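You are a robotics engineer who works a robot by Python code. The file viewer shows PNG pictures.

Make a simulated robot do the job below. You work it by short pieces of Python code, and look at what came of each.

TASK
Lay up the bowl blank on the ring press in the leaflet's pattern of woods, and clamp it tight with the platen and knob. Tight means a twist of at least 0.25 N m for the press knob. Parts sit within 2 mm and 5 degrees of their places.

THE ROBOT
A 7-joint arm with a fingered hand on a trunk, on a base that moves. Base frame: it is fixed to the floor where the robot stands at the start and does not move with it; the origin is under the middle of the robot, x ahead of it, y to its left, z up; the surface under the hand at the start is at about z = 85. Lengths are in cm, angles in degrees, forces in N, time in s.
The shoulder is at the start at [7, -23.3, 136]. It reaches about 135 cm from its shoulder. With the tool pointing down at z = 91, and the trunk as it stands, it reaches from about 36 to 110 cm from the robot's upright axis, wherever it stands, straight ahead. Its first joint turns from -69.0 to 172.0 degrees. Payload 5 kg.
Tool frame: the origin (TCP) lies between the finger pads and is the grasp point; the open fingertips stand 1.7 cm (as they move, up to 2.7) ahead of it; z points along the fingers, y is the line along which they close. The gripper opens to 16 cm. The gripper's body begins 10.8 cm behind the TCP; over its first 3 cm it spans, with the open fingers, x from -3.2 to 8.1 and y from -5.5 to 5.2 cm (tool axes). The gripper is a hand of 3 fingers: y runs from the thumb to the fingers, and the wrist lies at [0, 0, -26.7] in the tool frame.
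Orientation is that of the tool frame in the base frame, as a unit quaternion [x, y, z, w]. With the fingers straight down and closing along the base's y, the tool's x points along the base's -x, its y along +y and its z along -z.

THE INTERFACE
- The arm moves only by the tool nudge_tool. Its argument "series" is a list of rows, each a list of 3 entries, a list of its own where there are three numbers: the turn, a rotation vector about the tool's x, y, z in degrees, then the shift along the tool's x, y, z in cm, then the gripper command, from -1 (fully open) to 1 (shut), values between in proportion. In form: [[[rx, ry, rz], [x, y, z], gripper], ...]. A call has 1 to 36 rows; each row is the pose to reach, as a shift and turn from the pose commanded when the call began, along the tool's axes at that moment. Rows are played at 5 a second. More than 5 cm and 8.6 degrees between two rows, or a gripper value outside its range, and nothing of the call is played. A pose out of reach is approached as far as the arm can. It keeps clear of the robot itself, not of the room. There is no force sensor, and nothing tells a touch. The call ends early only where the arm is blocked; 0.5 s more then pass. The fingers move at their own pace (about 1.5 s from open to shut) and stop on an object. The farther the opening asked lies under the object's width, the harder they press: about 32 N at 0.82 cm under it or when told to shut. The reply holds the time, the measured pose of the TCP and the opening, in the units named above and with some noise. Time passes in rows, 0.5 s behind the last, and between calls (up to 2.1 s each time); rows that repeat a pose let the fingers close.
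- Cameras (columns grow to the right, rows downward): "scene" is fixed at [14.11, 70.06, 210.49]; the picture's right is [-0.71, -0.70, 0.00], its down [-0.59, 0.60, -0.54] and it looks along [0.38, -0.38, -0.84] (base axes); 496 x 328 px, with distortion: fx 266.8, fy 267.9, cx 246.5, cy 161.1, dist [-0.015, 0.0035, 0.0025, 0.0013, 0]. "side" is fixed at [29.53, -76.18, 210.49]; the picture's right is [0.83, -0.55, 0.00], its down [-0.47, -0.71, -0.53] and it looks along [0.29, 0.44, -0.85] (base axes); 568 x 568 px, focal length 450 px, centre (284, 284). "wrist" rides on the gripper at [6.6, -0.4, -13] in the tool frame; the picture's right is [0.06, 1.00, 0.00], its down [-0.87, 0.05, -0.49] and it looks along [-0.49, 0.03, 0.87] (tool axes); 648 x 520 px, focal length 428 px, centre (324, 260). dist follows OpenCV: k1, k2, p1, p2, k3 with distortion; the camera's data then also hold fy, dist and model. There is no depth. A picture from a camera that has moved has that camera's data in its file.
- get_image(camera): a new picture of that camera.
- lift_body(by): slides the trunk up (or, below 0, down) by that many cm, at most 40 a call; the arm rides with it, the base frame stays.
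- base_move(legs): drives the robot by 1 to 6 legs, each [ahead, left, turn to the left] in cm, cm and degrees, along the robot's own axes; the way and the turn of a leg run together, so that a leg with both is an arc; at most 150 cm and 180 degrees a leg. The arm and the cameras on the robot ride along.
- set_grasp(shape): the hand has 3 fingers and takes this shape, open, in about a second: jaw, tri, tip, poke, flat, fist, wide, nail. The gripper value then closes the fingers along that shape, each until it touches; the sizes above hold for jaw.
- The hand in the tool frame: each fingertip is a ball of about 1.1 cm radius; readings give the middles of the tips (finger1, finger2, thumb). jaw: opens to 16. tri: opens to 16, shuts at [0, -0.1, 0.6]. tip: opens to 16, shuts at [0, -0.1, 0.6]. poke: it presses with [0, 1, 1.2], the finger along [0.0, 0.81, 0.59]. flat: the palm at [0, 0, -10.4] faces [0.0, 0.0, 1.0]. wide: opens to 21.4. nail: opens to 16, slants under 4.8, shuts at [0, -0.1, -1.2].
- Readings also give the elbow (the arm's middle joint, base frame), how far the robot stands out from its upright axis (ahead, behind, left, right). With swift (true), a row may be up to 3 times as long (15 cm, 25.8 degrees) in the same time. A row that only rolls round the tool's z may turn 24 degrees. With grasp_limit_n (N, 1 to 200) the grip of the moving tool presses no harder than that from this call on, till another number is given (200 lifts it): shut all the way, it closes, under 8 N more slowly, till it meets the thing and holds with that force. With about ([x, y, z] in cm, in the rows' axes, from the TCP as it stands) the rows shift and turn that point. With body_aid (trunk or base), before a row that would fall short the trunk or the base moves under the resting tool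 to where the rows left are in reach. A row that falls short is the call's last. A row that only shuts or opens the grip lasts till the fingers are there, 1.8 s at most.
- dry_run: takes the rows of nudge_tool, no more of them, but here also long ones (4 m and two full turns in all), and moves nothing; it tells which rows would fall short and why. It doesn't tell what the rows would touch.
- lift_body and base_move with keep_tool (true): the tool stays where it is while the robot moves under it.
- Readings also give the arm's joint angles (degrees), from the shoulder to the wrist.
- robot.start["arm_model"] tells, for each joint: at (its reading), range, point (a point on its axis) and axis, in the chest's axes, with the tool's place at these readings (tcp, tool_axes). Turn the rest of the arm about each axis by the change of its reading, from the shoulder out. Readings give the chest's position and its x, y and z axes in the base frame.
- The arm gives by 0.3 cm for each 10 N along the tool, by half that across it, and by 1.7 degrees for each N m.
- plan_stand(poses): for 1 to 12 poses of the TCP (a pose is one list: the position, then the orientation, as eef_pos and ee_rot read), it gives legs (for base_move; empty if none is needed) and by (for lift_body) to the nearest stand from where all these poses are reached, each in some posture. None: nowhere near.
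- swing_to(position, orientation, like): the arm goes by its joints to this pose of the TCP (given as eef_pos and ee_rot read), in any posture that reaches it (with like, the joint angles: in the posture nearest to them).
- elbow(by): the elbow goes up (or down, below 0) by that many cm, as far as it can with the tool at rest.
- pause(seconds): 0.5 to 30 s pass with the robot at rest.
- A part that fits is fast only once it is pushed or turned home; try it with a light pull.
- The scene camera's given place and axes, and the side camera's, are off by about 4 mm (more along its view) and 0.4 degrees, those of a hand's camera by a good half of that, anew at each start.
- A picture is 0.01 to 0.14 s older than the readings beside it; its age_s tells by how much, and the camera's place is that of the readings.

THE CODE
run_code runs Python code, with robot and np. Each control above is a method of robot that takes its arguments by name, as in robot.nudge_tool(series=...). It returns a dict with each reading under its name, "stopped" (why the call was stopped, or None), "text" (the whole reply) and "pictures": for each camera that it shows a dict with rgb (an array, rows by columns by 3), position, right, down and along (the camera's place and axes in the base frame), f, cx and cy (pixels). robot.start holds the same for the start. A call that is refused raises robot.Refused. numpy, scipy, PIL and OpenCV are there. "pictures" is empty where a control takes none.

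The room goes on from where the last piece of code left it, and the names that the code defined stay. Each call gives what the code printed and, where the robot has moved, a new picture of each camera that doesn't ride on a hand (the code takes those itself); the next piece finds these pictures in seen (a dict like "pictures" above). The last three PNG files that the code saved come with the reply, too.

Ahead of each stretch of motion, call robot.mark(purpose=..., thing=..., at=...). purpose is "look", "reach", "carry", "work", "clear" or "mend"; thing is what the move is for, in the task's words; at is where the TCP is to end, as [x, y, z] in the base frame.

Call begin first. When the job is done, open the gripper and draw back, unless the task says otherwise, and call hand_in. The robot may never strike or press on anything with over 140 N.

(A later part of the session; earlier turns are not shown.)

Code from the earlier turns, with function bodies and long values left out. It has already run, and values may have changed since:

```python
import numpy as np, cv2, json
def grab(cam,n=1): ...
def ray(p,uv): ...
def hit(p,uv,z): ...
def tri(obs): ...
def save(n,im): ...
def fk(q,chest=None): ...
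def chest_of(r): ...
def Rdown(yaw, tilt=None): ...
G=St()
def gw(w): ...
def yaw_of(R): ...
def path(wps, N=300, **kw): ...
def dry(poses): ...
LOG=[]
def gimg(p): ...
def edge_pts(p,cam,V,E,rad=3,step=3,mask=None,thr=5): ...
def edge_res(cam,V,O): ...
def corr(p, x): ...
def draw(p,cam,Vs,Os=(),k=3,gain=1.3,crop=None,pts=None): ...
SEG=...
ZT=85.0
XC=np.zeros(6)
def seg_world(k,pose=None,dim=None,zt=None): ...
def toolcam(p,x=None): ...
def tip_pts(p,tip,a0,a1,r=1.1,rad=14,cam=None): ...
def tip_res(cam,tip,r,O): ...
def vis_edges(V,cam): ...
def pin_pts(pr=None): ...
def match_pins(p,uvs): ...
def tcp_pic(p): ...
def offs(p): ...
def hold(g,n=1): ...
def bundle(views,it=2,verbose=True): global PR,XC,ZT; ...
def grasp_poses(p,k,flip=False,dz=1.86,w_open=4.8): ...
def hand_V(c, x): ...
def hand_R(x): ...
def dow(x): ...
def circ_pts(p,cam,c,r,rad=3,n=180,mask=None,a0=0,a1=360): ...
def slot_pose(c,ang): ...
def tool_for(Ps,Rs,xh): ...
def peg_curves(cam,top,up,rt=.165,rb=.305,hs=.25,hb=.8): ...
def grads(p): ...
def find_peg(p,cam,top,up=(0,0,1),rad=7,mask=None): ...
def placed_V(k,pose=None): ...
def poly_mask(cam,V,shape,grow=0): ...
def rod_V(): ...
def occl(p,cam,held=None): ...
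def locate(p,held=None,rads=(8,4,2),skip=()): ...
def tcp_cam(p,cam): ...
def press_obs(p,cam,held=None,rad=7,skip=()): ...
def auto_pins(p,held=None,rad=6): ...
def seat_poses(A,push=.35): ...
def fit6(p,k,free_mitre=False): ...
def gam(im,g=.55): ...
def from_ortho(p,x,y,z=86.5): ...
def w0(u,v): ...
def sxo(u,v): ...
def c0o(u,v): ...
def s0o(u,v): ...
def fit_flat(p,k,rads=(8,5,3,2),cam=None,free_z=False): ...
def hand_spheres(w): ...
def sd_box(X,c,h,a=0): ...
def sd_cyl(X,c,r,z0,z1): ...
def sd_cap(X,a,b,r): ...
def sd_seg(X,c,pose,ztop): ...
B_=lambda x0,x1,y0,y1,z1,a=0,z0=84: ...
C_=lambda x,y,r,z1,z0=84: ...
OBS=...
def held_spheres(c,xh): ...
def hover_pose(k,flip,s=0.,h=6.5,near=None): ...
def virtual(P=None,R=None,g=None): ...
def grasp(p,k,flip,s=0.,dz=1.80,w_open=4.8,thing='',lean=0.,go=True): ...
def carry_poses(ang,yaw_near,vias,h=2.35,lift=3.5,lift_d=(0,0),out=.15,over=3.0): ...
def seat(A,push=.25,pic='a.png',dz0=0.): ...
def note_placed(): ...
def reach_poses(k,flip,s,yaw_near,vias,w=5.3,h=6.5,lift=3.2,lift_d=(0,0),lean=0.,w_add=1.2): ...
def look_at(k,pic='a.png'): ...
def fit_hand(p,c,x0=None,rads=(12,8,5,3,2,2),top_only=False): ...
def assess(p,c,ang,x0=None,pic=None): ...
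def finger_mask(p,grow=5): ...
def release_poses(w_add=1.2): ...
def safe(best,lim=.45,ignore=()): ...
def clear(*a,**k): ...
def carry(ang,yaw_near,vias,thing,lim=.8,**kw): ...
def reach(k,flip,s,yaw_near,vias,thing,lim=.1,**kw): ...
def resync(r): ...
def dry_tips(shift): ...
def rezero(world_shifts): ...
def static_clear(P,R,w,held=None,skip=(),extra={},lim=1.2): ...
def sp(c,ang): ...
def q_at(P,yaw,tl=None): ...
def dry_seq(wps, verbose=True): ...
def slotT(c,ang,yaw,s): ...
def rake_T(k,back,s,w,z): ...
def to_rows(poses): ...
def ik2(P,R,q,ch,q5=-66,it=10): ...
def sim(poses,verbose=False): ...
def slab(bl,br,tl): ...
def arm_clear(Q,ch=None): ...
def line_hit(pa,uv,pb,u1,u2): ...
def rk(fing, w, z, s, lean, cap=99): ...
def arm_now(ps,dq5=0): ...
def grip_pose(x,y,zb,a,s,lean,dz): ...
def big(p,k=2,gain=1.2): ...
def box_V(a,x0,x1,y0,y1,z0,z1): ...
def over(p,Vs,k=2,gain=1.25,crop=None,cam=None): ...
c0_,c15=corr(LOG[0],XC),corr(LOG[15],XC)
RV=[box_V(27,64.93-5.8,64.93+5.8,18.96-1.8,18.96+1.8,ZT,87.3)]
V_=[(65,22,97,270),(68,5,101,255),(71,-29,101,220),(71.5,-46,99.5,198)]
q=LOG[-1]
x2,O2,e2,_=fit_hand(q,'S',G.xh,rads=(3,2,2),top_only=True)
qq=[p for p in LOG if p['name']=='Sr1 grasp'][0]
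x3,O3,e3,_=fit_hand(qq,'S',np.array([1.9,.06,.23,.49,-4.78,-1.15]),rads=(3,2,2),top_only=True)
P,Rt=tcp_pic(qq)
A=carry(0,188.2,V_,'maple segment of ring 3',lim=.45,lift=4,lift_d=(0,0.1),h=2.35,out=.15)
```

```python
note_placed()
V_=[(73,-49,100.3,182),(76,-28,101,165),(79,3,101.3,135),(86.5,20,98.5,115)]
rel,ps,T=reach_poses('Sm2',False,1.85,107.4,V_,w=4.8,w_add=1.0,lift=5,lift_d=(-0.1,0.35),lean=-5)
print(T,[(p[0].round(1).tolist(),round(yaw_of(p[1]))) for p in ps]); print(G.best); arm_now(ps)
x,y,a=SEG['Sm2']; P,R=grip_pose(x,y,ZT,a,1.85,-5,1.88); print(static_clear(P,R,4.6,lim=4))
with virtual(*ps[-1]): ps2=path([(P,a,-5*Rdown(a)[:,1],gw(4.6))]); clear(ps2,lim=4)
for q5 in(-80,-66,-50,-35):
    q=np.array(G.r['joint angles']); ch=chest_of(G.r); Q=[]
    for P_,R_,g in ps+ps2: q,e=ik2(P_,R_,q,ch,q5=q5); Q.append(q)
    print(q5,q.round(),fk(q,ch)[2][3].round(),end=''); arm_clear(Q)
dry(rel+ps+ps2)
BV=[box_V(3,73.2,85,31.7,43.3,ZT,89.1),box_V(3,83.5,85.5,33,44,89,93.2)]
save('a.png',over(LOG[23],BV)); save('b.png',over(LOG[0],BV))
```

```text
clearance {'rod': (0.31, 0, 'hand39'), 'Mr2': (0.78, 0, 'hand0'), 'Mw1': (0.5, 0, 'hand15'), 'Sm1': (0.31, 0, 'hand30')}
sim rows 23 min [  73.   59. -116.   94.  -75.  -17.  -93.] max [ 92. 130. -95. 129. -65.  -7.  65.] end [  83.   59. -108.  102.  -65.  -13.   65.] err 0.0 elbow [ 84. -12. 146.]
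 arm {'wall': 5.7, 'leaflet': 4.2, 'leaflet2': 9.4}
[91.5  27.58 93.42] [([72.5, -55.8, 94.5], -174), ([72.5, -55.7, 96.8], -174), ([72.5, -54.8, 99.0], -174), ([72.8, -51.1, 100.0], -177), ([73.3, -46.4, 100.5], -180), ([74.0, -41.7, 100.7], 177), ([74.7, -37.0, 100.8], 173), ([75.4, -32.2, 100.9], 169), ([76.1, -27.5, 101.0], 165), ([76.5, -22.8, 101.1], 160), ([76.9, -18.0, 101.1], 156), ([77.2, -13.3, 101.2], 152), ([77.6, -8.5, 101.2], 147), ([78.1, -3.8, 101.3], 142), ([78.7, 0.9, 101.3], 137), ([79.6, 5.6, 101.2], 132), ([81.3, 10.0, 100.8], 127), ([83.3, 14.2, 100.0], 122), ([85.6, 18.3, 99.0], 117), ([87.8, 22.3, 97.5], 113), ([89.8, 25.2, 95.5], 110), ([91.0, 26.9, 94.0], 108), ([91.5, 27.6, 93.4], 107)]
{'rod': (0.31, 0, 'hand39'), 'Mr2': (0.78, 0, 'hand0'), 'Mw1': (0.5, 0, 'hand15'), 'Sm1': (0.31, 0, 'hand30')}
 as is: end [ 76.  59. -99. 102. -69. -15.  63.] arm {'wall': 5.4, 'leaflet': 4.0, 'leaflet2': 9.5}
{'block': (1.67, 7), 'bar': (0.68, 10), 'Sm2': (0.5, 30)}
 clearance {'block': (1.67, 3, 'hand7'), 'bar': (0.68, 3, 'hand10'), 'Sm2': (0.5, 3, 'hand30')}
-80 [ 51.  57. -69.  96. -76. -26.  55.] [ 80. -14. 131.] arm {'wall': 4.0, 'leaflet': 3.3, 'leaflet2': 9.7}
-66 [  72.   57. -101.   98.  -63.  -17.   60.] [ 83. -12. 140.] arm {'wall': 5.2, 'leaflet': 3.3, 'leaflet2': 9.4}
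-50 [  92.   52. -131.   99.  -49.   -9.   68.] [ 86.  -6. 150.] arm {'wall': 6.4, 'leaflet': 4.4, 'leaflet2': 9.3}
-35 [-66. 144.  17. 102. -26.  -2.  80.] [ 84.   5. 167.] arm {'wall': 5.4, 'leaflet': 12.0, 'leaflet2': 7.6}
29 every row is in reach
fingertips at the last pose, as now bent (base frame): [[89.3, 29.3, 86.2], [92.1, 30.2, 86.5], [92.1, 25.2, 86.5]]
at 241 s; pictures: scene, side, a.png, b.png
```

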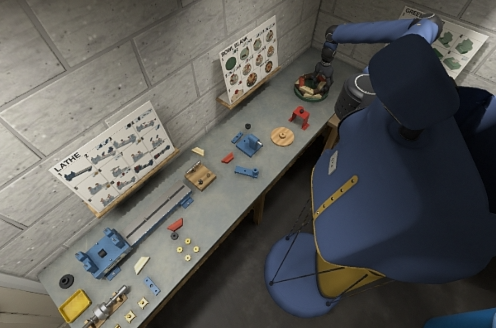

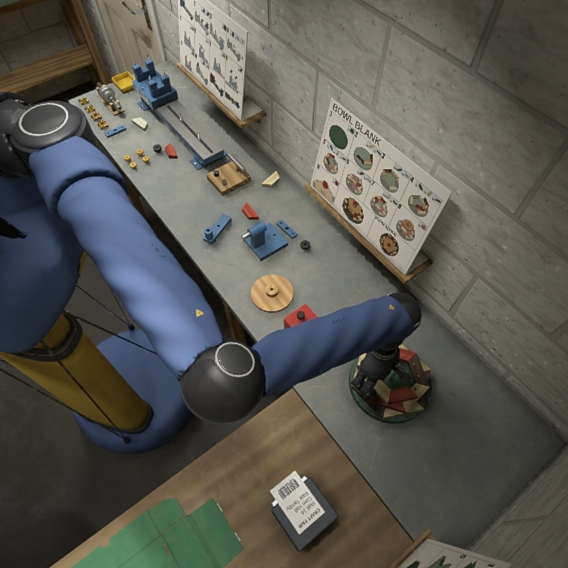

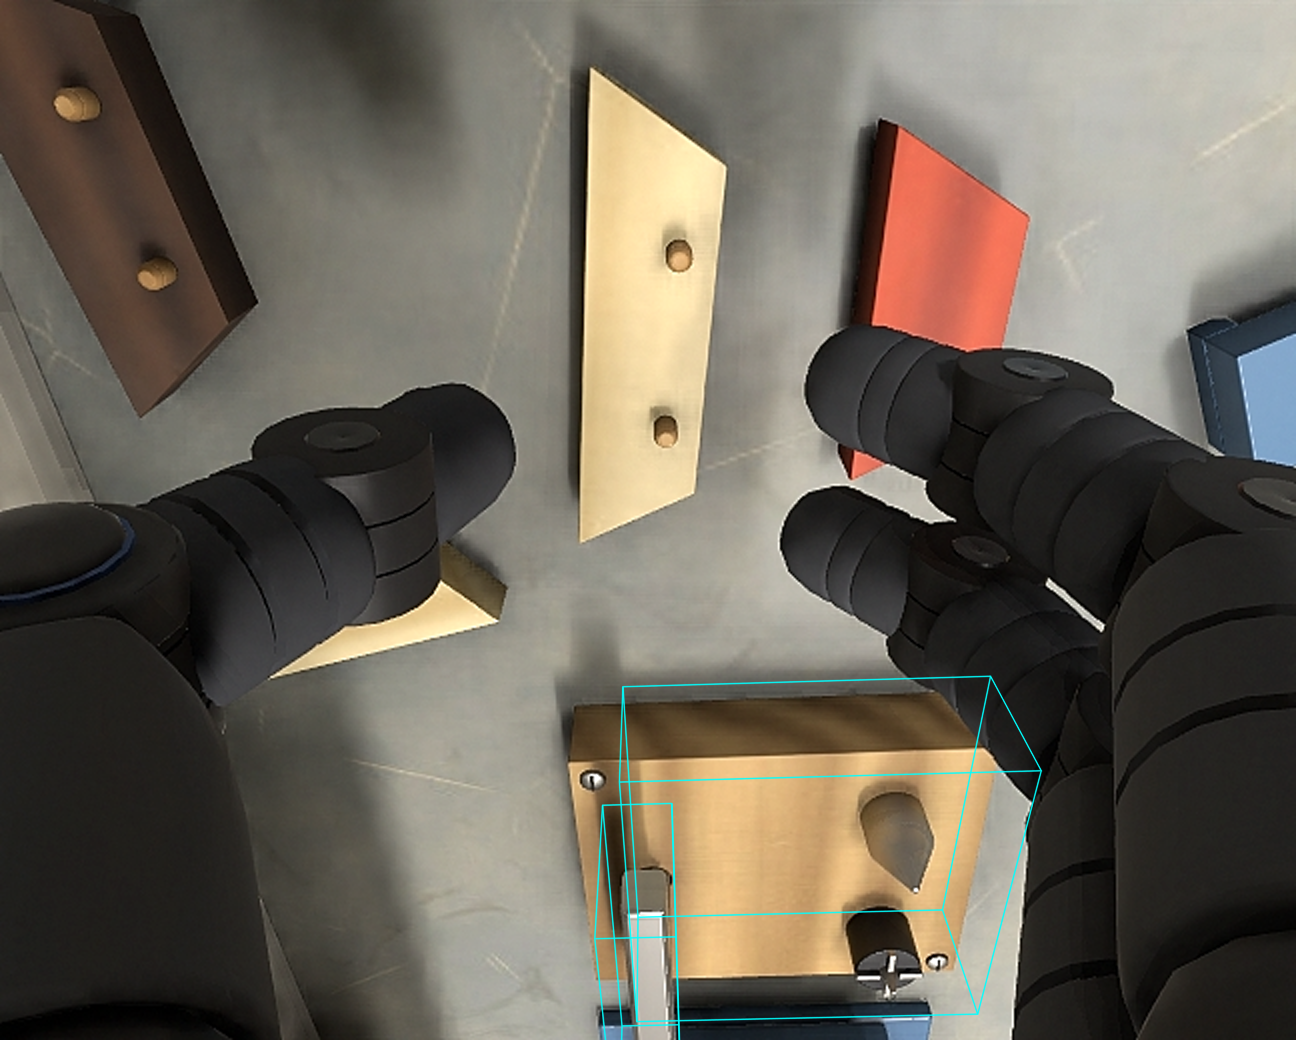

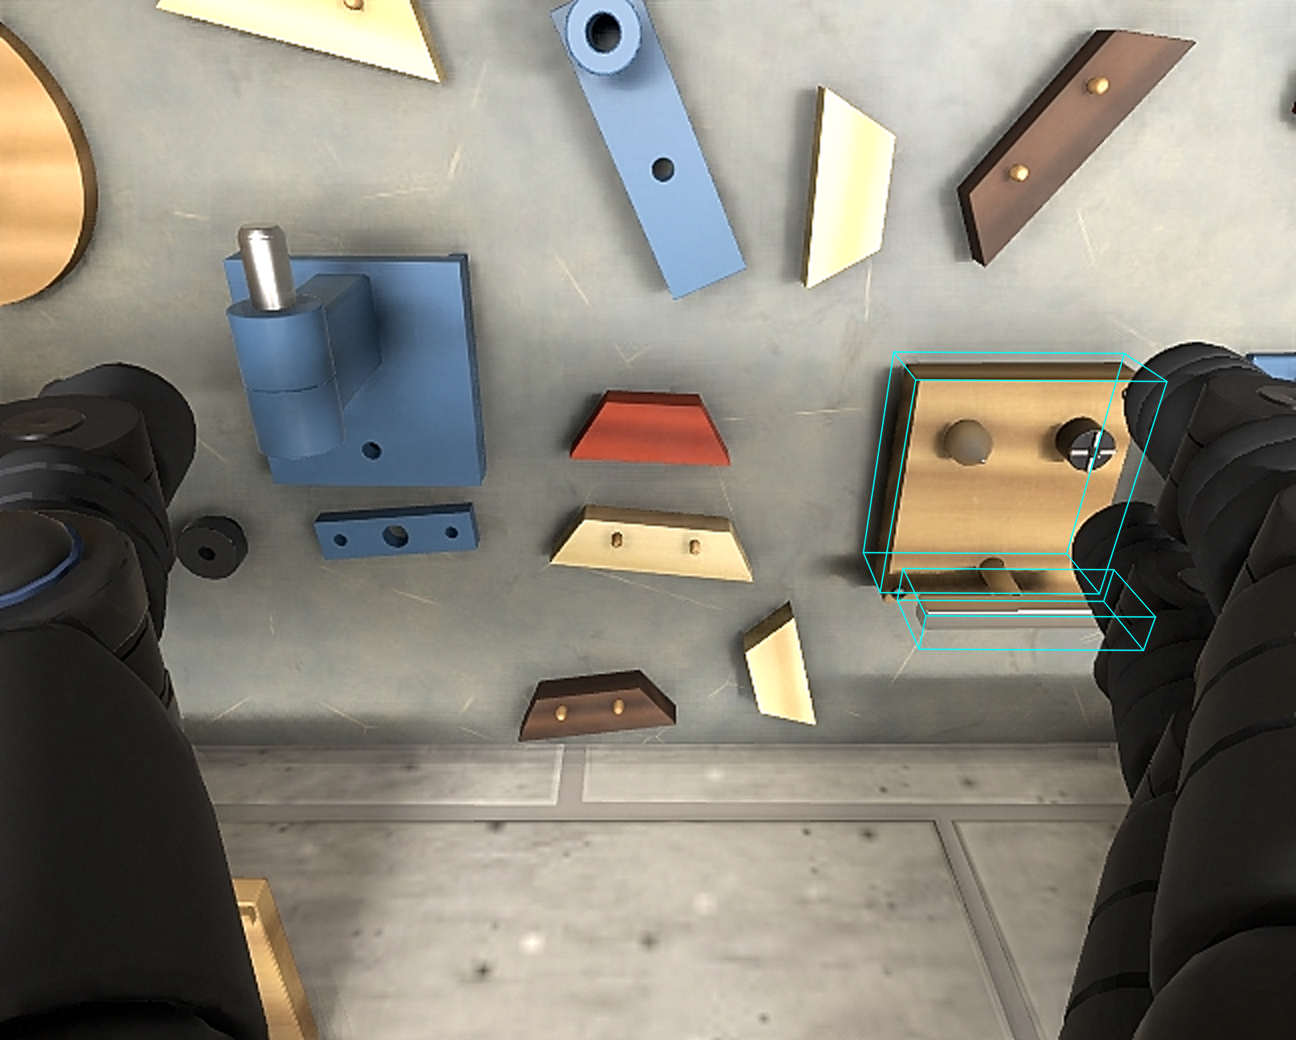

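```python
c23=corr(LOG[23],XC)
for u,v in(((884,600),(571,763)),((898,593),(593,780)),((924,612),(664,912)),((921,627),(627,913)),((918,379),(986,749))):
    print(tri([(c0_,np.array(u)/2),(c23,np.array(v)/2)]))
print(hit(c23,np.array([[574,707],[932,693]])/2,ZT))
```

```text
(array([86.8 , 32.9 , 87.52]), [array([0.01, 0.02]), array([ 0.03, -0.04])])
(array([86.16, 33.49, 87.67]), [array([-0.18, -0.27]), array([-0.36,  0.48])])
(array([84.09, 33.14, 92.41]), [array([-0.15, -0.26]), array([-0.34,  0.48])])
(array([85.02, 33.21, 92.39]), [array([-0.07, -0.13]), array([-0.17,  0.23])])
(array([74.18, 32.26, 87.25]), [array([0.96, 0.88]), array([ 1.07, -1.77])])
[[86.9  32.9  85.04]
 [75.26 32.12 85.04]]
at 241 s; pictures: none, as the robot has not moved
```

```python
OBS['block']=lambda X:sd_box(X,np.array([80.7,37.7,85.7]),np.array([5.95,5.3,1.9]),3.8)
OBS['bar']=lambda X:sd_box(X,np.array([84.25,38.5,88.2]),np.array([.75,5.5,4.3]),3.8)
P,R=grip_pose(x,y,ZT,a,1.85,-5,1.88); print(static_clear(P,R,4.6,lim=4))
print(reach('Sm2',False,1.85,107.4,V_,'maple segment of ring 3',w=4.8,w_add=1.0,lift=5,lift_d=(-0.1,0.35),lean=-5))
print(G.r['elbow']); arm_clear([np.array(G.r['joint angles'])])
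```

```text
{'block': (0.63, 5), 'bar': (1.1, 10), 'Sm2': (0.5, 30)}
 clearance {'rod': (0.31, 0, 'hand39'), 'Mr2': (0.78, 0, 'hand0'), 'Mw1': (0.5, 0, 'hand15'), 'Sm1': (0.31, 0, 'hand30')}
sim rows 23 min [  73.   59. -116.   94.  -75.  -17.  -93.] max [ 92. 130. -95. 129. -65.  -7.  65.] end [  83.   59. -108.  102.  -65.  -13.   65.] err 0.0 elbow [ 84. -12. 146.]
 arm {'wall': 5.7, 'leaflet': 4.2, 'leaflet2': 9.4}
t 248.3 pos [91.45, 27.36, 93.42] yaw/tilt [107.51   1.41  -4.66   0.  ] w 4.62 q [86.1, 59.1, -112.2, 104.5, -63.7, -13.0, 65.9] stopped None
  err [-0.05 -0.22 -0.  ] tips [[1.43, 3.39, 0.7], [-1.44, 3.34, 0.7], [-0.02, -3.59, 0.44]]
 found Sm2 [ 93.43  28.01 107.52] 148 0.16 was [ 93.26  28.03 107.39] offs (array([ 0.13, -0.08, -0.13]), array([0.03, 0.02, 0.21]))
(148, np.float64(0.15977015037208542))
[84.38, -12.0, 147.82]
 arm {'wall': 6.2, 'leaflet': 4.4, 'leaflet2': 9.6}
at 248 s; pictures: scene, side, a.png
```

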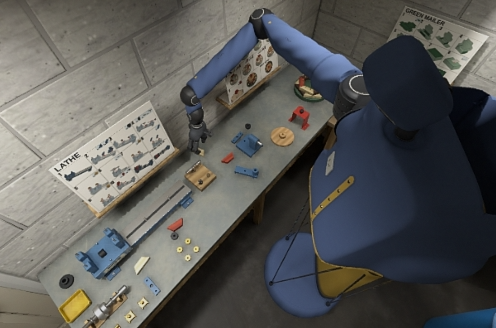

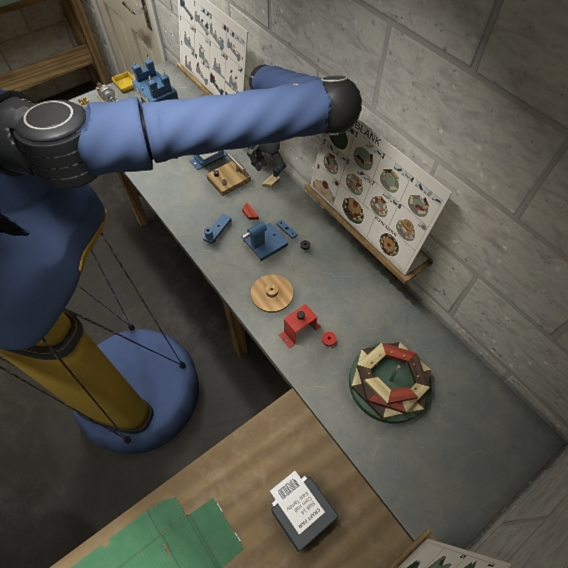

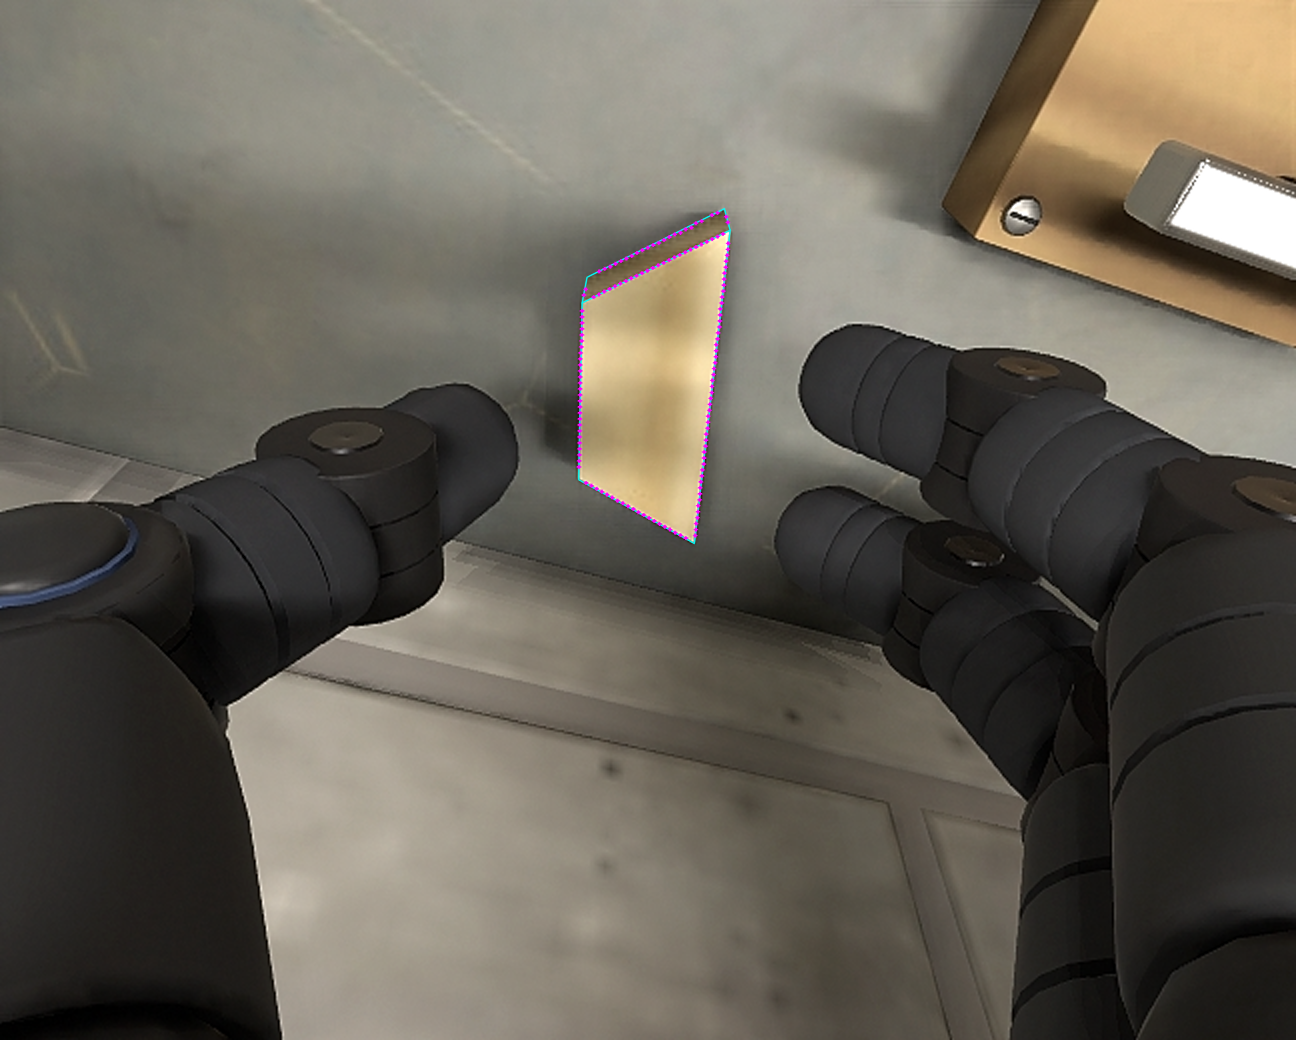

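```python
cw=corr(G.W,XC); print(hit(cw,np.array([[976,239],[1296,346]])/2,87.52),hit(cw,np.array([[1166,228],[1206,159]])/2,92.4))
ps=grasp(G.W,'Sm2',False,1.85,dz=1.89,w_open=4.5,lean=-5,go=False)
assert safe(G.best,.4)
xh=grasp(G.W,'Sm2',False,1.85,dz=1.89,w_open=4.5,lean=-5,thing='maple segment of ring 3')
V_=[(87,21,97,98),(79.5,4,101.3,65),(78.5,-28,101,10),(84,-46,100.5,-28),(85.5,-55,99.5,-45)]
ps,T=carry_poses(120,-51.8,V_,lift=4,lift_d=(0,-0.3),h=2.35,out=.15)
print(T,[(p[0].round(1).tolist(),round(yaw_of(p[1]))) for p in ps]); print(G.best); arm_now(ps)
```

```text
[[87.13 32.98 87.52]
 [86.58 40.96 87.52]] [[85.3  33.35 92.4 ]
 [84.3  33.22 92.4 ]]
 clearance {'block': (0.67, 4, 'hand5'), 'bar': (1.13, 4, 'hand10'), 'Sm2': (0.34, 4, 'hand30')}
 clearance {'block': (0.67, 4, 'hand5'), 'bar': (1.13, 4, 'hand10'), 'Sm2': (0.34, 4, 'hand30')}
t 250.6 pos [91.44, 27.43, 86.84] yaw/tilt [107.62   1.4   -4.54   0.  ] w 3.16 q [80.8, 56.8, -113.3, 100.0, -57.9, -14.8, 63.3] stopped None
  err [-0.03 -0.15 -0.15] tips [[1.49, 2.49, 0.58], [-1.55, 2.31, 0.51], [-0.01, -2.39, 0.26]]
 in hand [-1.93  0.03  0.2   0.22  4.04  2.47] 199 0.12 [] expected [-1.88 -0.06  0.27  0.    5.    0.  ]
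 piece in world [93.4  28.11 86.81] tilt [-0.12 -0.78 -2.45]
 clearance {'rod': (0.78, 25, 'hand37'), 'block': (1.31, 0, 'hand5'), 'bar': (1.3, 0, 'hand10'), 'Sr1': (0.79, 25, 'piece')}
sim rows 26 min [  78.   58. -117.   73.  -72.  -16.   62.] max [  92.  118. -104.  128.  -61.    9.  141.] end [  87.  115. -117.   73.  -65.    8.  139.] err 0.0 elbow [ 49. -50. 151.]
[ 83.71 -60.21  95.79] [([91.5, 27.6, 88.1], 107), ([91.5, 27.4, 90.5], 107), ([90.8, 26.2, 93.2], 106), ([88.5, 23.2, 95.7], 102), ([86.1, 19.5, 97.7], 96), ([83.8, 15.6, 99.2], 88), ([81.7, 11.6, 100.3], 80), ([80.1, 7.4, 101.1], 72), ([79.4, 3.1, 101.3], 63), ([79.2, -1.7, 101.3], 55), ([78.9, -6.5, 101.3], 47), ([78.8, -11.3, 101.2], 39), ([78.6, -16.0, 101.2], 31), ([78.6, -20.8, 101.1], 23), ([78.5, -25.5, 101.0], 15), ([78.6, -29.8, 101.0], 6), ([79.6, -33.8, 100.9], -2), ([81.0, -37.6, 100.8], -10), ([82.6, -41.4, 100.7], -18), ([83.9, -45.4, 100.5], -27), ([84.7, -49.3, 100.2], -35), ([85.4, -53.6, 99.7], -43), ([84.9, -57.9, 99.3], -48), ([83.9, -60.4, 98.7], -49), ([83.7, -60.3, 96.8], -49), ([83.7, -60.2, 95.8], -49)]
{'rod': (0.78, 25, 'hand37'), 'block': (1.31, 0, 'hand5'), 'bar': (1.3, 0, 'hand10'), 'Sr1': (0.79, 25, 'piece')}
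 as is: end [ 102.  118. -117.   70.  -75.   -2.  133.] arm {'wall': 5.6, 'leaflet': 3.4, 'leaflet2': 9.5}
at 251 s; pictures: scene, side, a.png
```

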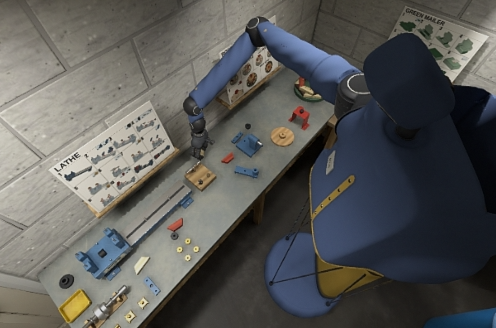

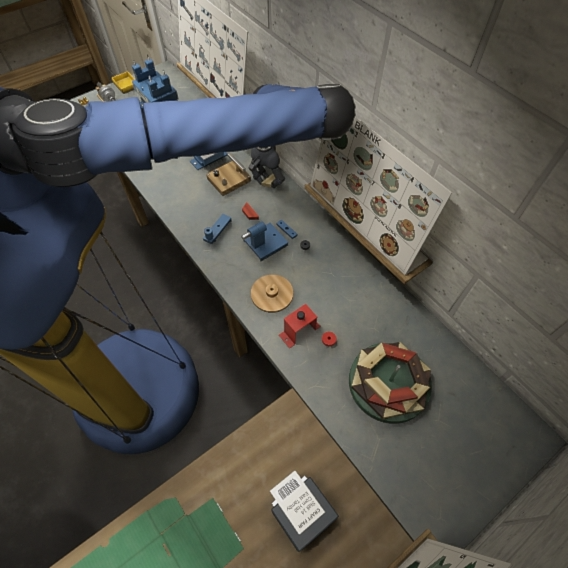

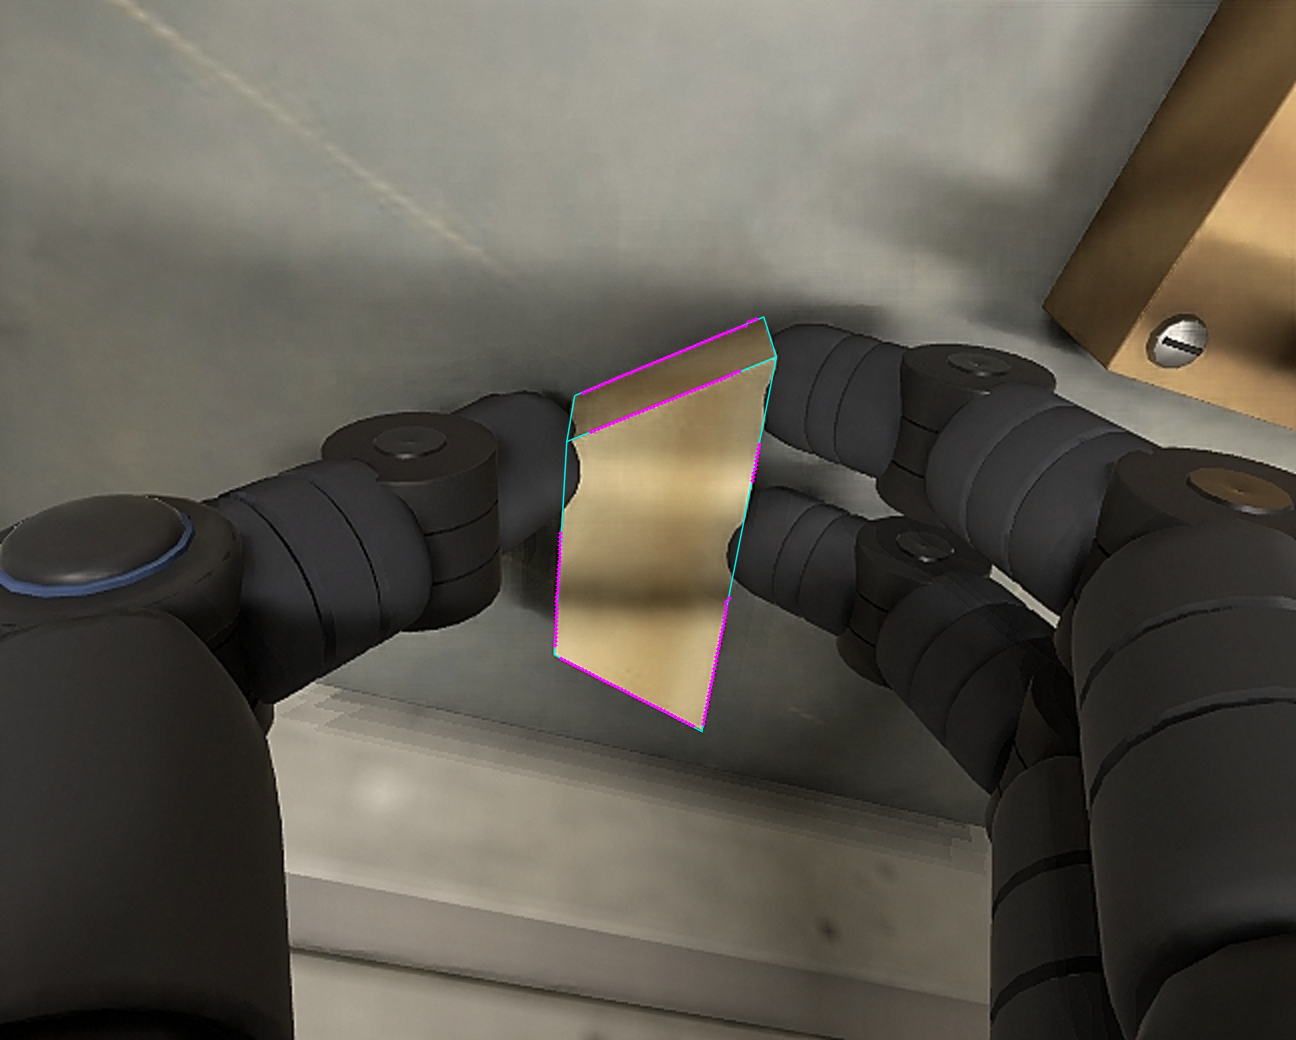

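```python
A=carry(120,-51.8,V_,'maple segment of ring 3',lim=.45,lift=4,lift_d=(0,-0.3),h=2.35,out=.15); print(A['ok'])
if A['ok']:
    A['xh'][3:5]=(A['xh'][3:5]+G.xh[3:5])/2+[.3,.2]
    seat(A,pic='b.png',push=.3); print(static_clear(G.B['P'],G.B['R'],2.95,lim=1))
```

```text
clearance {'rod': (0.78, 25, 'hand37'), 'block': (1.31, 0, 'hand5'), 'bar': (1.3, 0, 'hand10'), 'Sr1': (0.79, 25, 'piece')}
sim rows 26 min [  78.   58. -117.   73.  -72.  -16.   62.] max [  92.  118. -104.  128.  -61.    9.  141.] end [  87.  115. -117.   73.  -65.    8.  139.] err 0.0 elbow [ 49. -50. 151.]
t 256.9 pos [83.82, -60.35, 95.85] yaw/tilt [-49.36  -1.96   3.31   0.  ] w 3.11 q [86.5, 115.6, -115.7, 73.5, -65.6, 7.0, 138.8] stopped None
  err [ 0.11 -0.14  0.06] tips [[1.49, 2.49, 0.58], [-1.54, 2.34, 0.54], [-0.01, -2.39, 0.26]]
 in hand [-1.96  0.03  0.27  1.35  4.33  2.38] 197 0.09 []
 locate: shift [-0.13 -0.16  0.04] turn [ 0.11 -0.07 -0.31] pegs [[-0.0, 0.2], [1.1, 0.1], [-0.2, 0.4], [0.2, 0.0], [0.0, -0.3]] rim 0 edges {'Lm1': (5, 0.3), 'Lw2': (16, 0.29), 'Mr2': (8, 0.17), 'Mw2': (24, 0.33), 'Mm1': (6, 0.6), 'Mr1': (42, 0.13), 'Mm2': (33, 0.53), 'Mw1': (14, 0.75), 'Sr1': (28, 0.53), 'Sm1': (12, 1.34)}
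 piece - seat (along, outward, up) [-0.01 -0.03  2.31] turn [-1.16  0.53 -0.32] tcp-cmd [-0.07  0.06 -0.03]
True
t 258.5 pos [83.74, -60.17, 93.46] yaw/tilt [-48.89  -3.16   3.22   0.  ] w 3.07 q [87.5, 114.5, -119.6, 73.2, -62.5, 6.3, 139.6] stopped None
  err [0.03 0.06 0.3 ] tips [[1.44, 2.41, 0.52], [-1.48, 2.34, 0.53], [-0.01, -2.5, 0.3]]
 in hand [-1.9  -0.03  0.16  0.49  4.74  2.35] 150 0.08 []
 locate: shift [-0.04  0.07  0.05] turn [ 0.1  -0.05 -0.37] pegs [[0.5, 1.7], [1.4, -0.3], [0.1, 0.1]] rim 0 edges {'Lm1': (8, 0.51), 'Lw2': (16, 0.43), 'Mr2': (5, 0.24), 'Mw2': (58, 0.61), 'Mm1': (10, 0.62), 'Mr1': (49, 0.15), 'Mm2': (36, 0.46), 'Mw1': (5, 0.65), 'Sr1': (65, 0.38), 'Sm1': (11, 1.7)}
 piece - seat (along, outward, up) [-0.15 -0.07  0.13] turn [0.69 0.16 0.22] tcp-cmd [-0.01  0.12  0.3 ]
{'rod': (0.32, 39), 'Mw2': (0.17, 0), 'Mm1': (0.55, 15)}
at 259 s; pictures: scene, side, a.png, b.png
```

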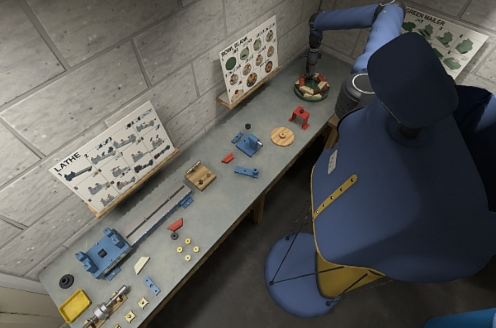

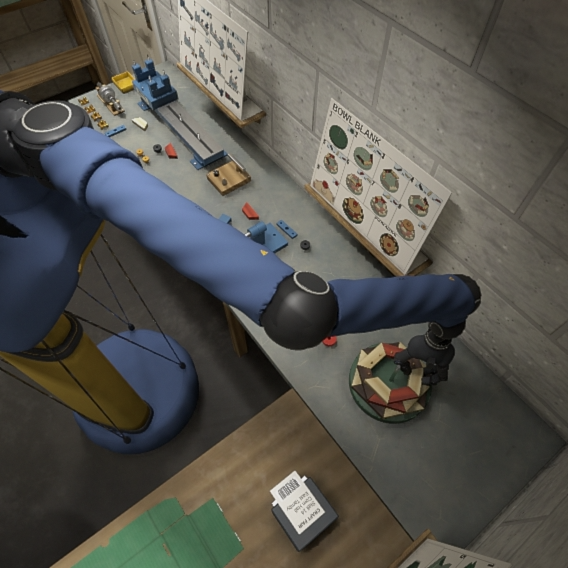

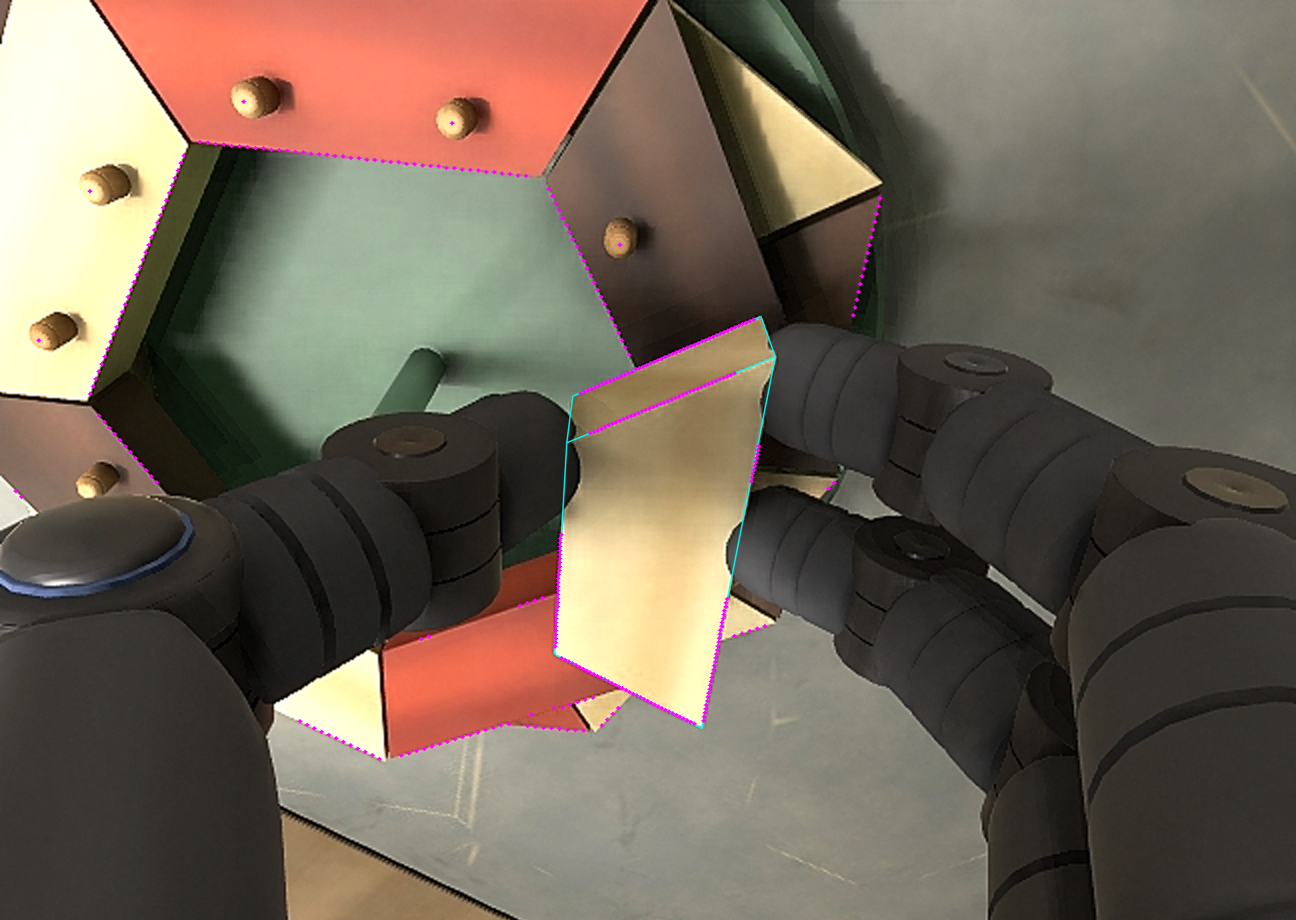

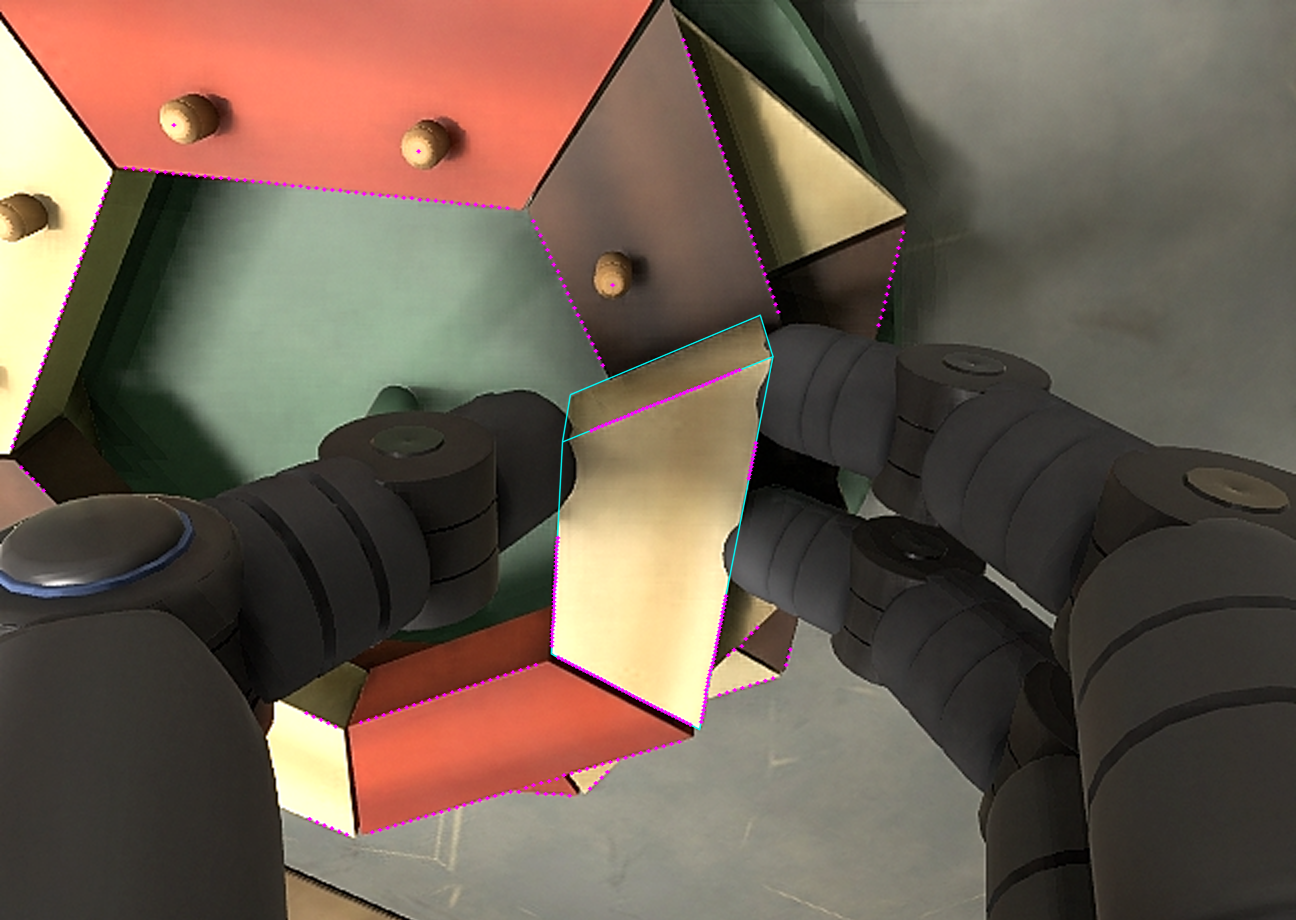

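```python
note_placed()
save('a.png',big(LOG[36],2,1.3)); save('b.png',big(LOG[37],2,1.3)); save('c.png',big(LOG[33],2,1.3))
```

```text
at 259 s; pictures: a.png, b.png, c.png
```

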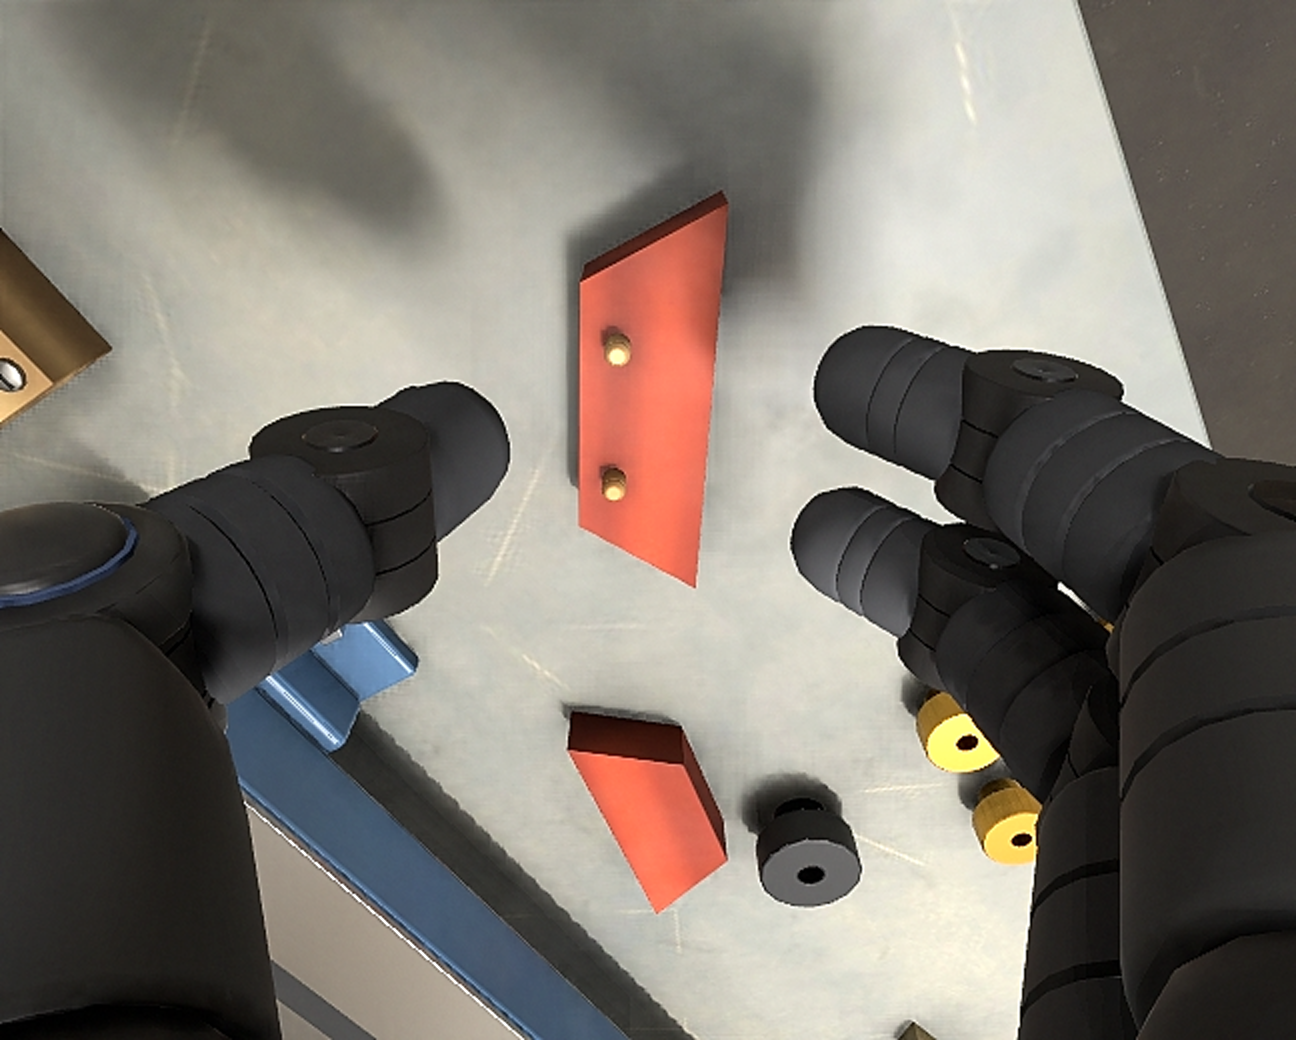

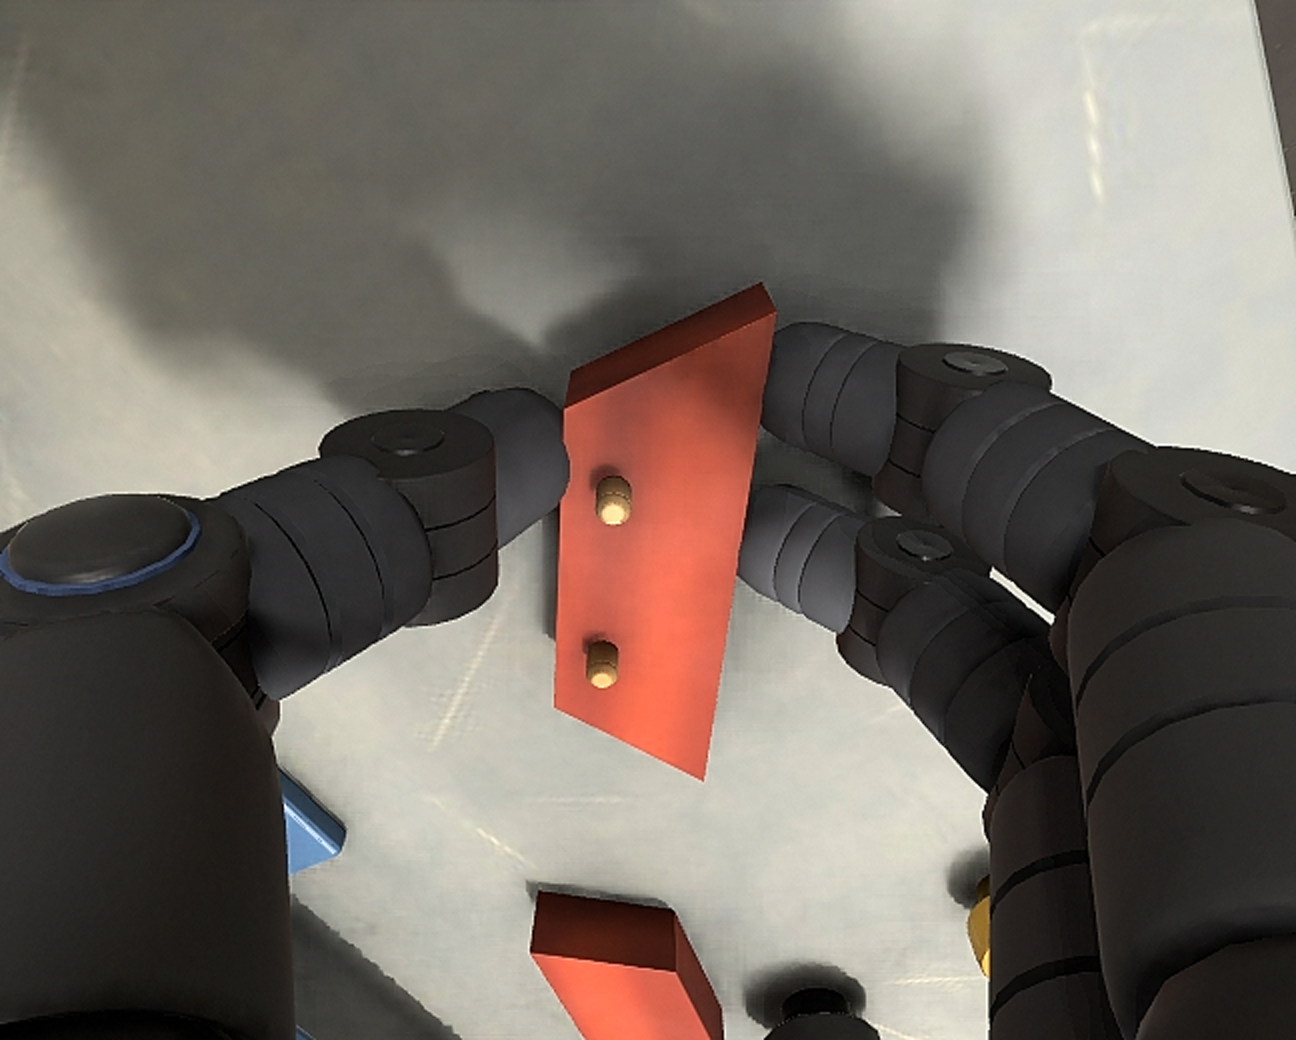

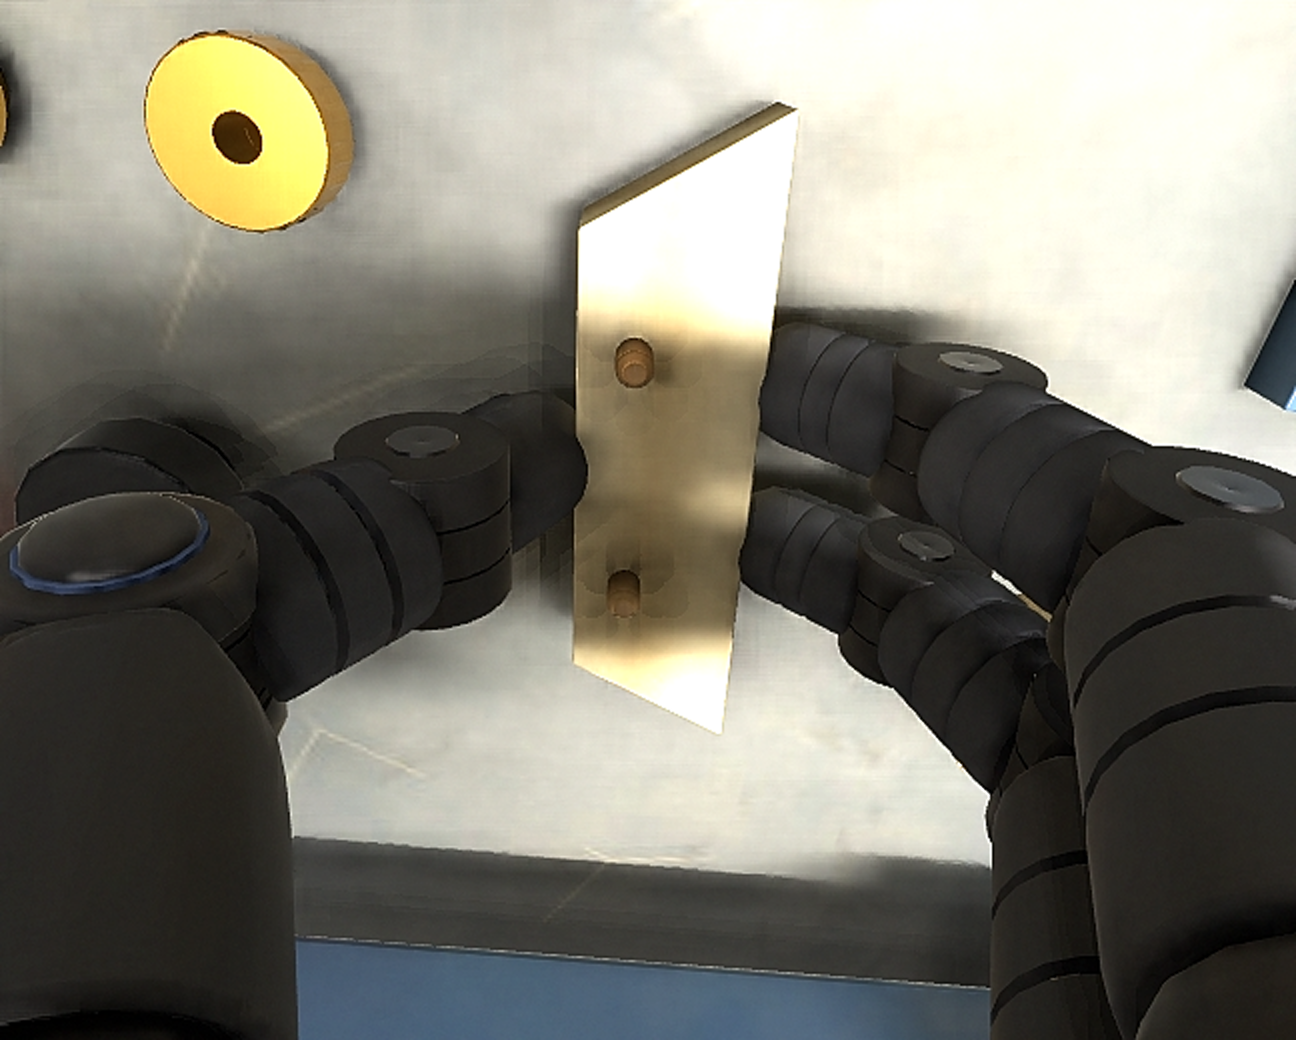

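```python
c32,c33,c36,c37=[corr(LOG[i],XC) for i in(32,33,36,37)]
def plane(c,u,v):
    n=np.cross(ray(c,np.array(u)/2),ray(c,np.array(v)/2)); n/=np.linalg.norm(n); return n,n@np.array(c['position'])
def line_at(pls,y):
    A=np.array([[n[0],n[2]] for n,d in pls]); b=np.array([d-n[1]*y for n,d in pls]); s=np.linalg.lstsq(A,b,rcond=None)[0]; return s,A@s-b
low=[plane(c32,(420,596),(900,640)),plane(c33,(297,937),(990,990)),plane(c36,(335,757),(627,1038))]
top=[plane(c32,(330,642),(820,685)),plane(c36,(250,803),(525,1038))]
for y in(58,62,66,80): print(y,line_at(low,y),line_at(top,y))
for z in (91,91.5,92): print(z,hit(c32,np.array([[330,642],[820,685],[770,855],[240,818]])/2,z),hit(c36,np.array([[250,803],[525,1038]])/2,z))
print([c['position'].round(1) for c in(c32,c33,c36,c37)])
print('knob',tri([(c32,np.array([374,338])/2),(c36,np.array([811,875])/2)]))
sdp=grab('side',6); scp=grab('scene',6)
save('a.png',cv2.resize(sdp['rgb'][50:200,100:260],None,fx=7,fy=7,interpolation=cv2.INTER_CUBIC))
save('b.png',cv2.resize(scp['rgb'][180:320,60:220],None,fx=7,fy=7,interpolation=cv2.INTER_CUBIC))
```

```text
58 (array([74.2 , 88.07]), array([-0.06, -0.03,  0.09])) (array([74.99, 90.27]), array([0., 0.]))
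62 (array([73.92, 88.11]), array([-0.05, -0.03,  0.08])) (array([74.72, 90.26]), array([0., 0.]))
66 (array([73.64, 88.14]), array([-0.04, -0.02,  0.06])) (array([74.46, 90.25]), array([0., 0.]))
80 (array([72.67, 88.26]), array([-0., -0.,  0.])) (array([73.54, 90.22]), array([0., 0.]))
91 [[73.78 67.05 91.  ]
 [72.66 83.7  91.  ]
 [81.37 84.14 91.  ]
 [82.94 63.65 91.  ]] [[74.48 53.45 91.  ]
 [73.67 65.38 91.  ]]
91.5 [[73.36 67.2  91.5 ]
 [72.26 83.5  91.5 ]
 [80.78 83.92 91.5 ]
 [82.32 63.88 91.5 ]] [[73.94 53.11 91.5 ]
 [73.16 64.65 91.5 ]]
92 [[72.94 67.36 92.  ]
 [71.87 83.29 92.  ]
 [80.2  83.71 92.  ]
 [81.7  64.11 92.  ]] [[73.4  52.77 92.  ]
 [72.65 63.92 92.  ]]
[array([ 54.5,  74.4, 114. ]), array([55.6, 74.5, 99.7]), array([ 58.1,  43.1, 106.2]), array([58.1, 42.7, 99.6])]
knob (array([64.29, 67.24, 87.21]), [array([ 0.08, -0.88]), array([-0.68,  0.5 ])])
at 259 s; pictures: a.png, b.png
```

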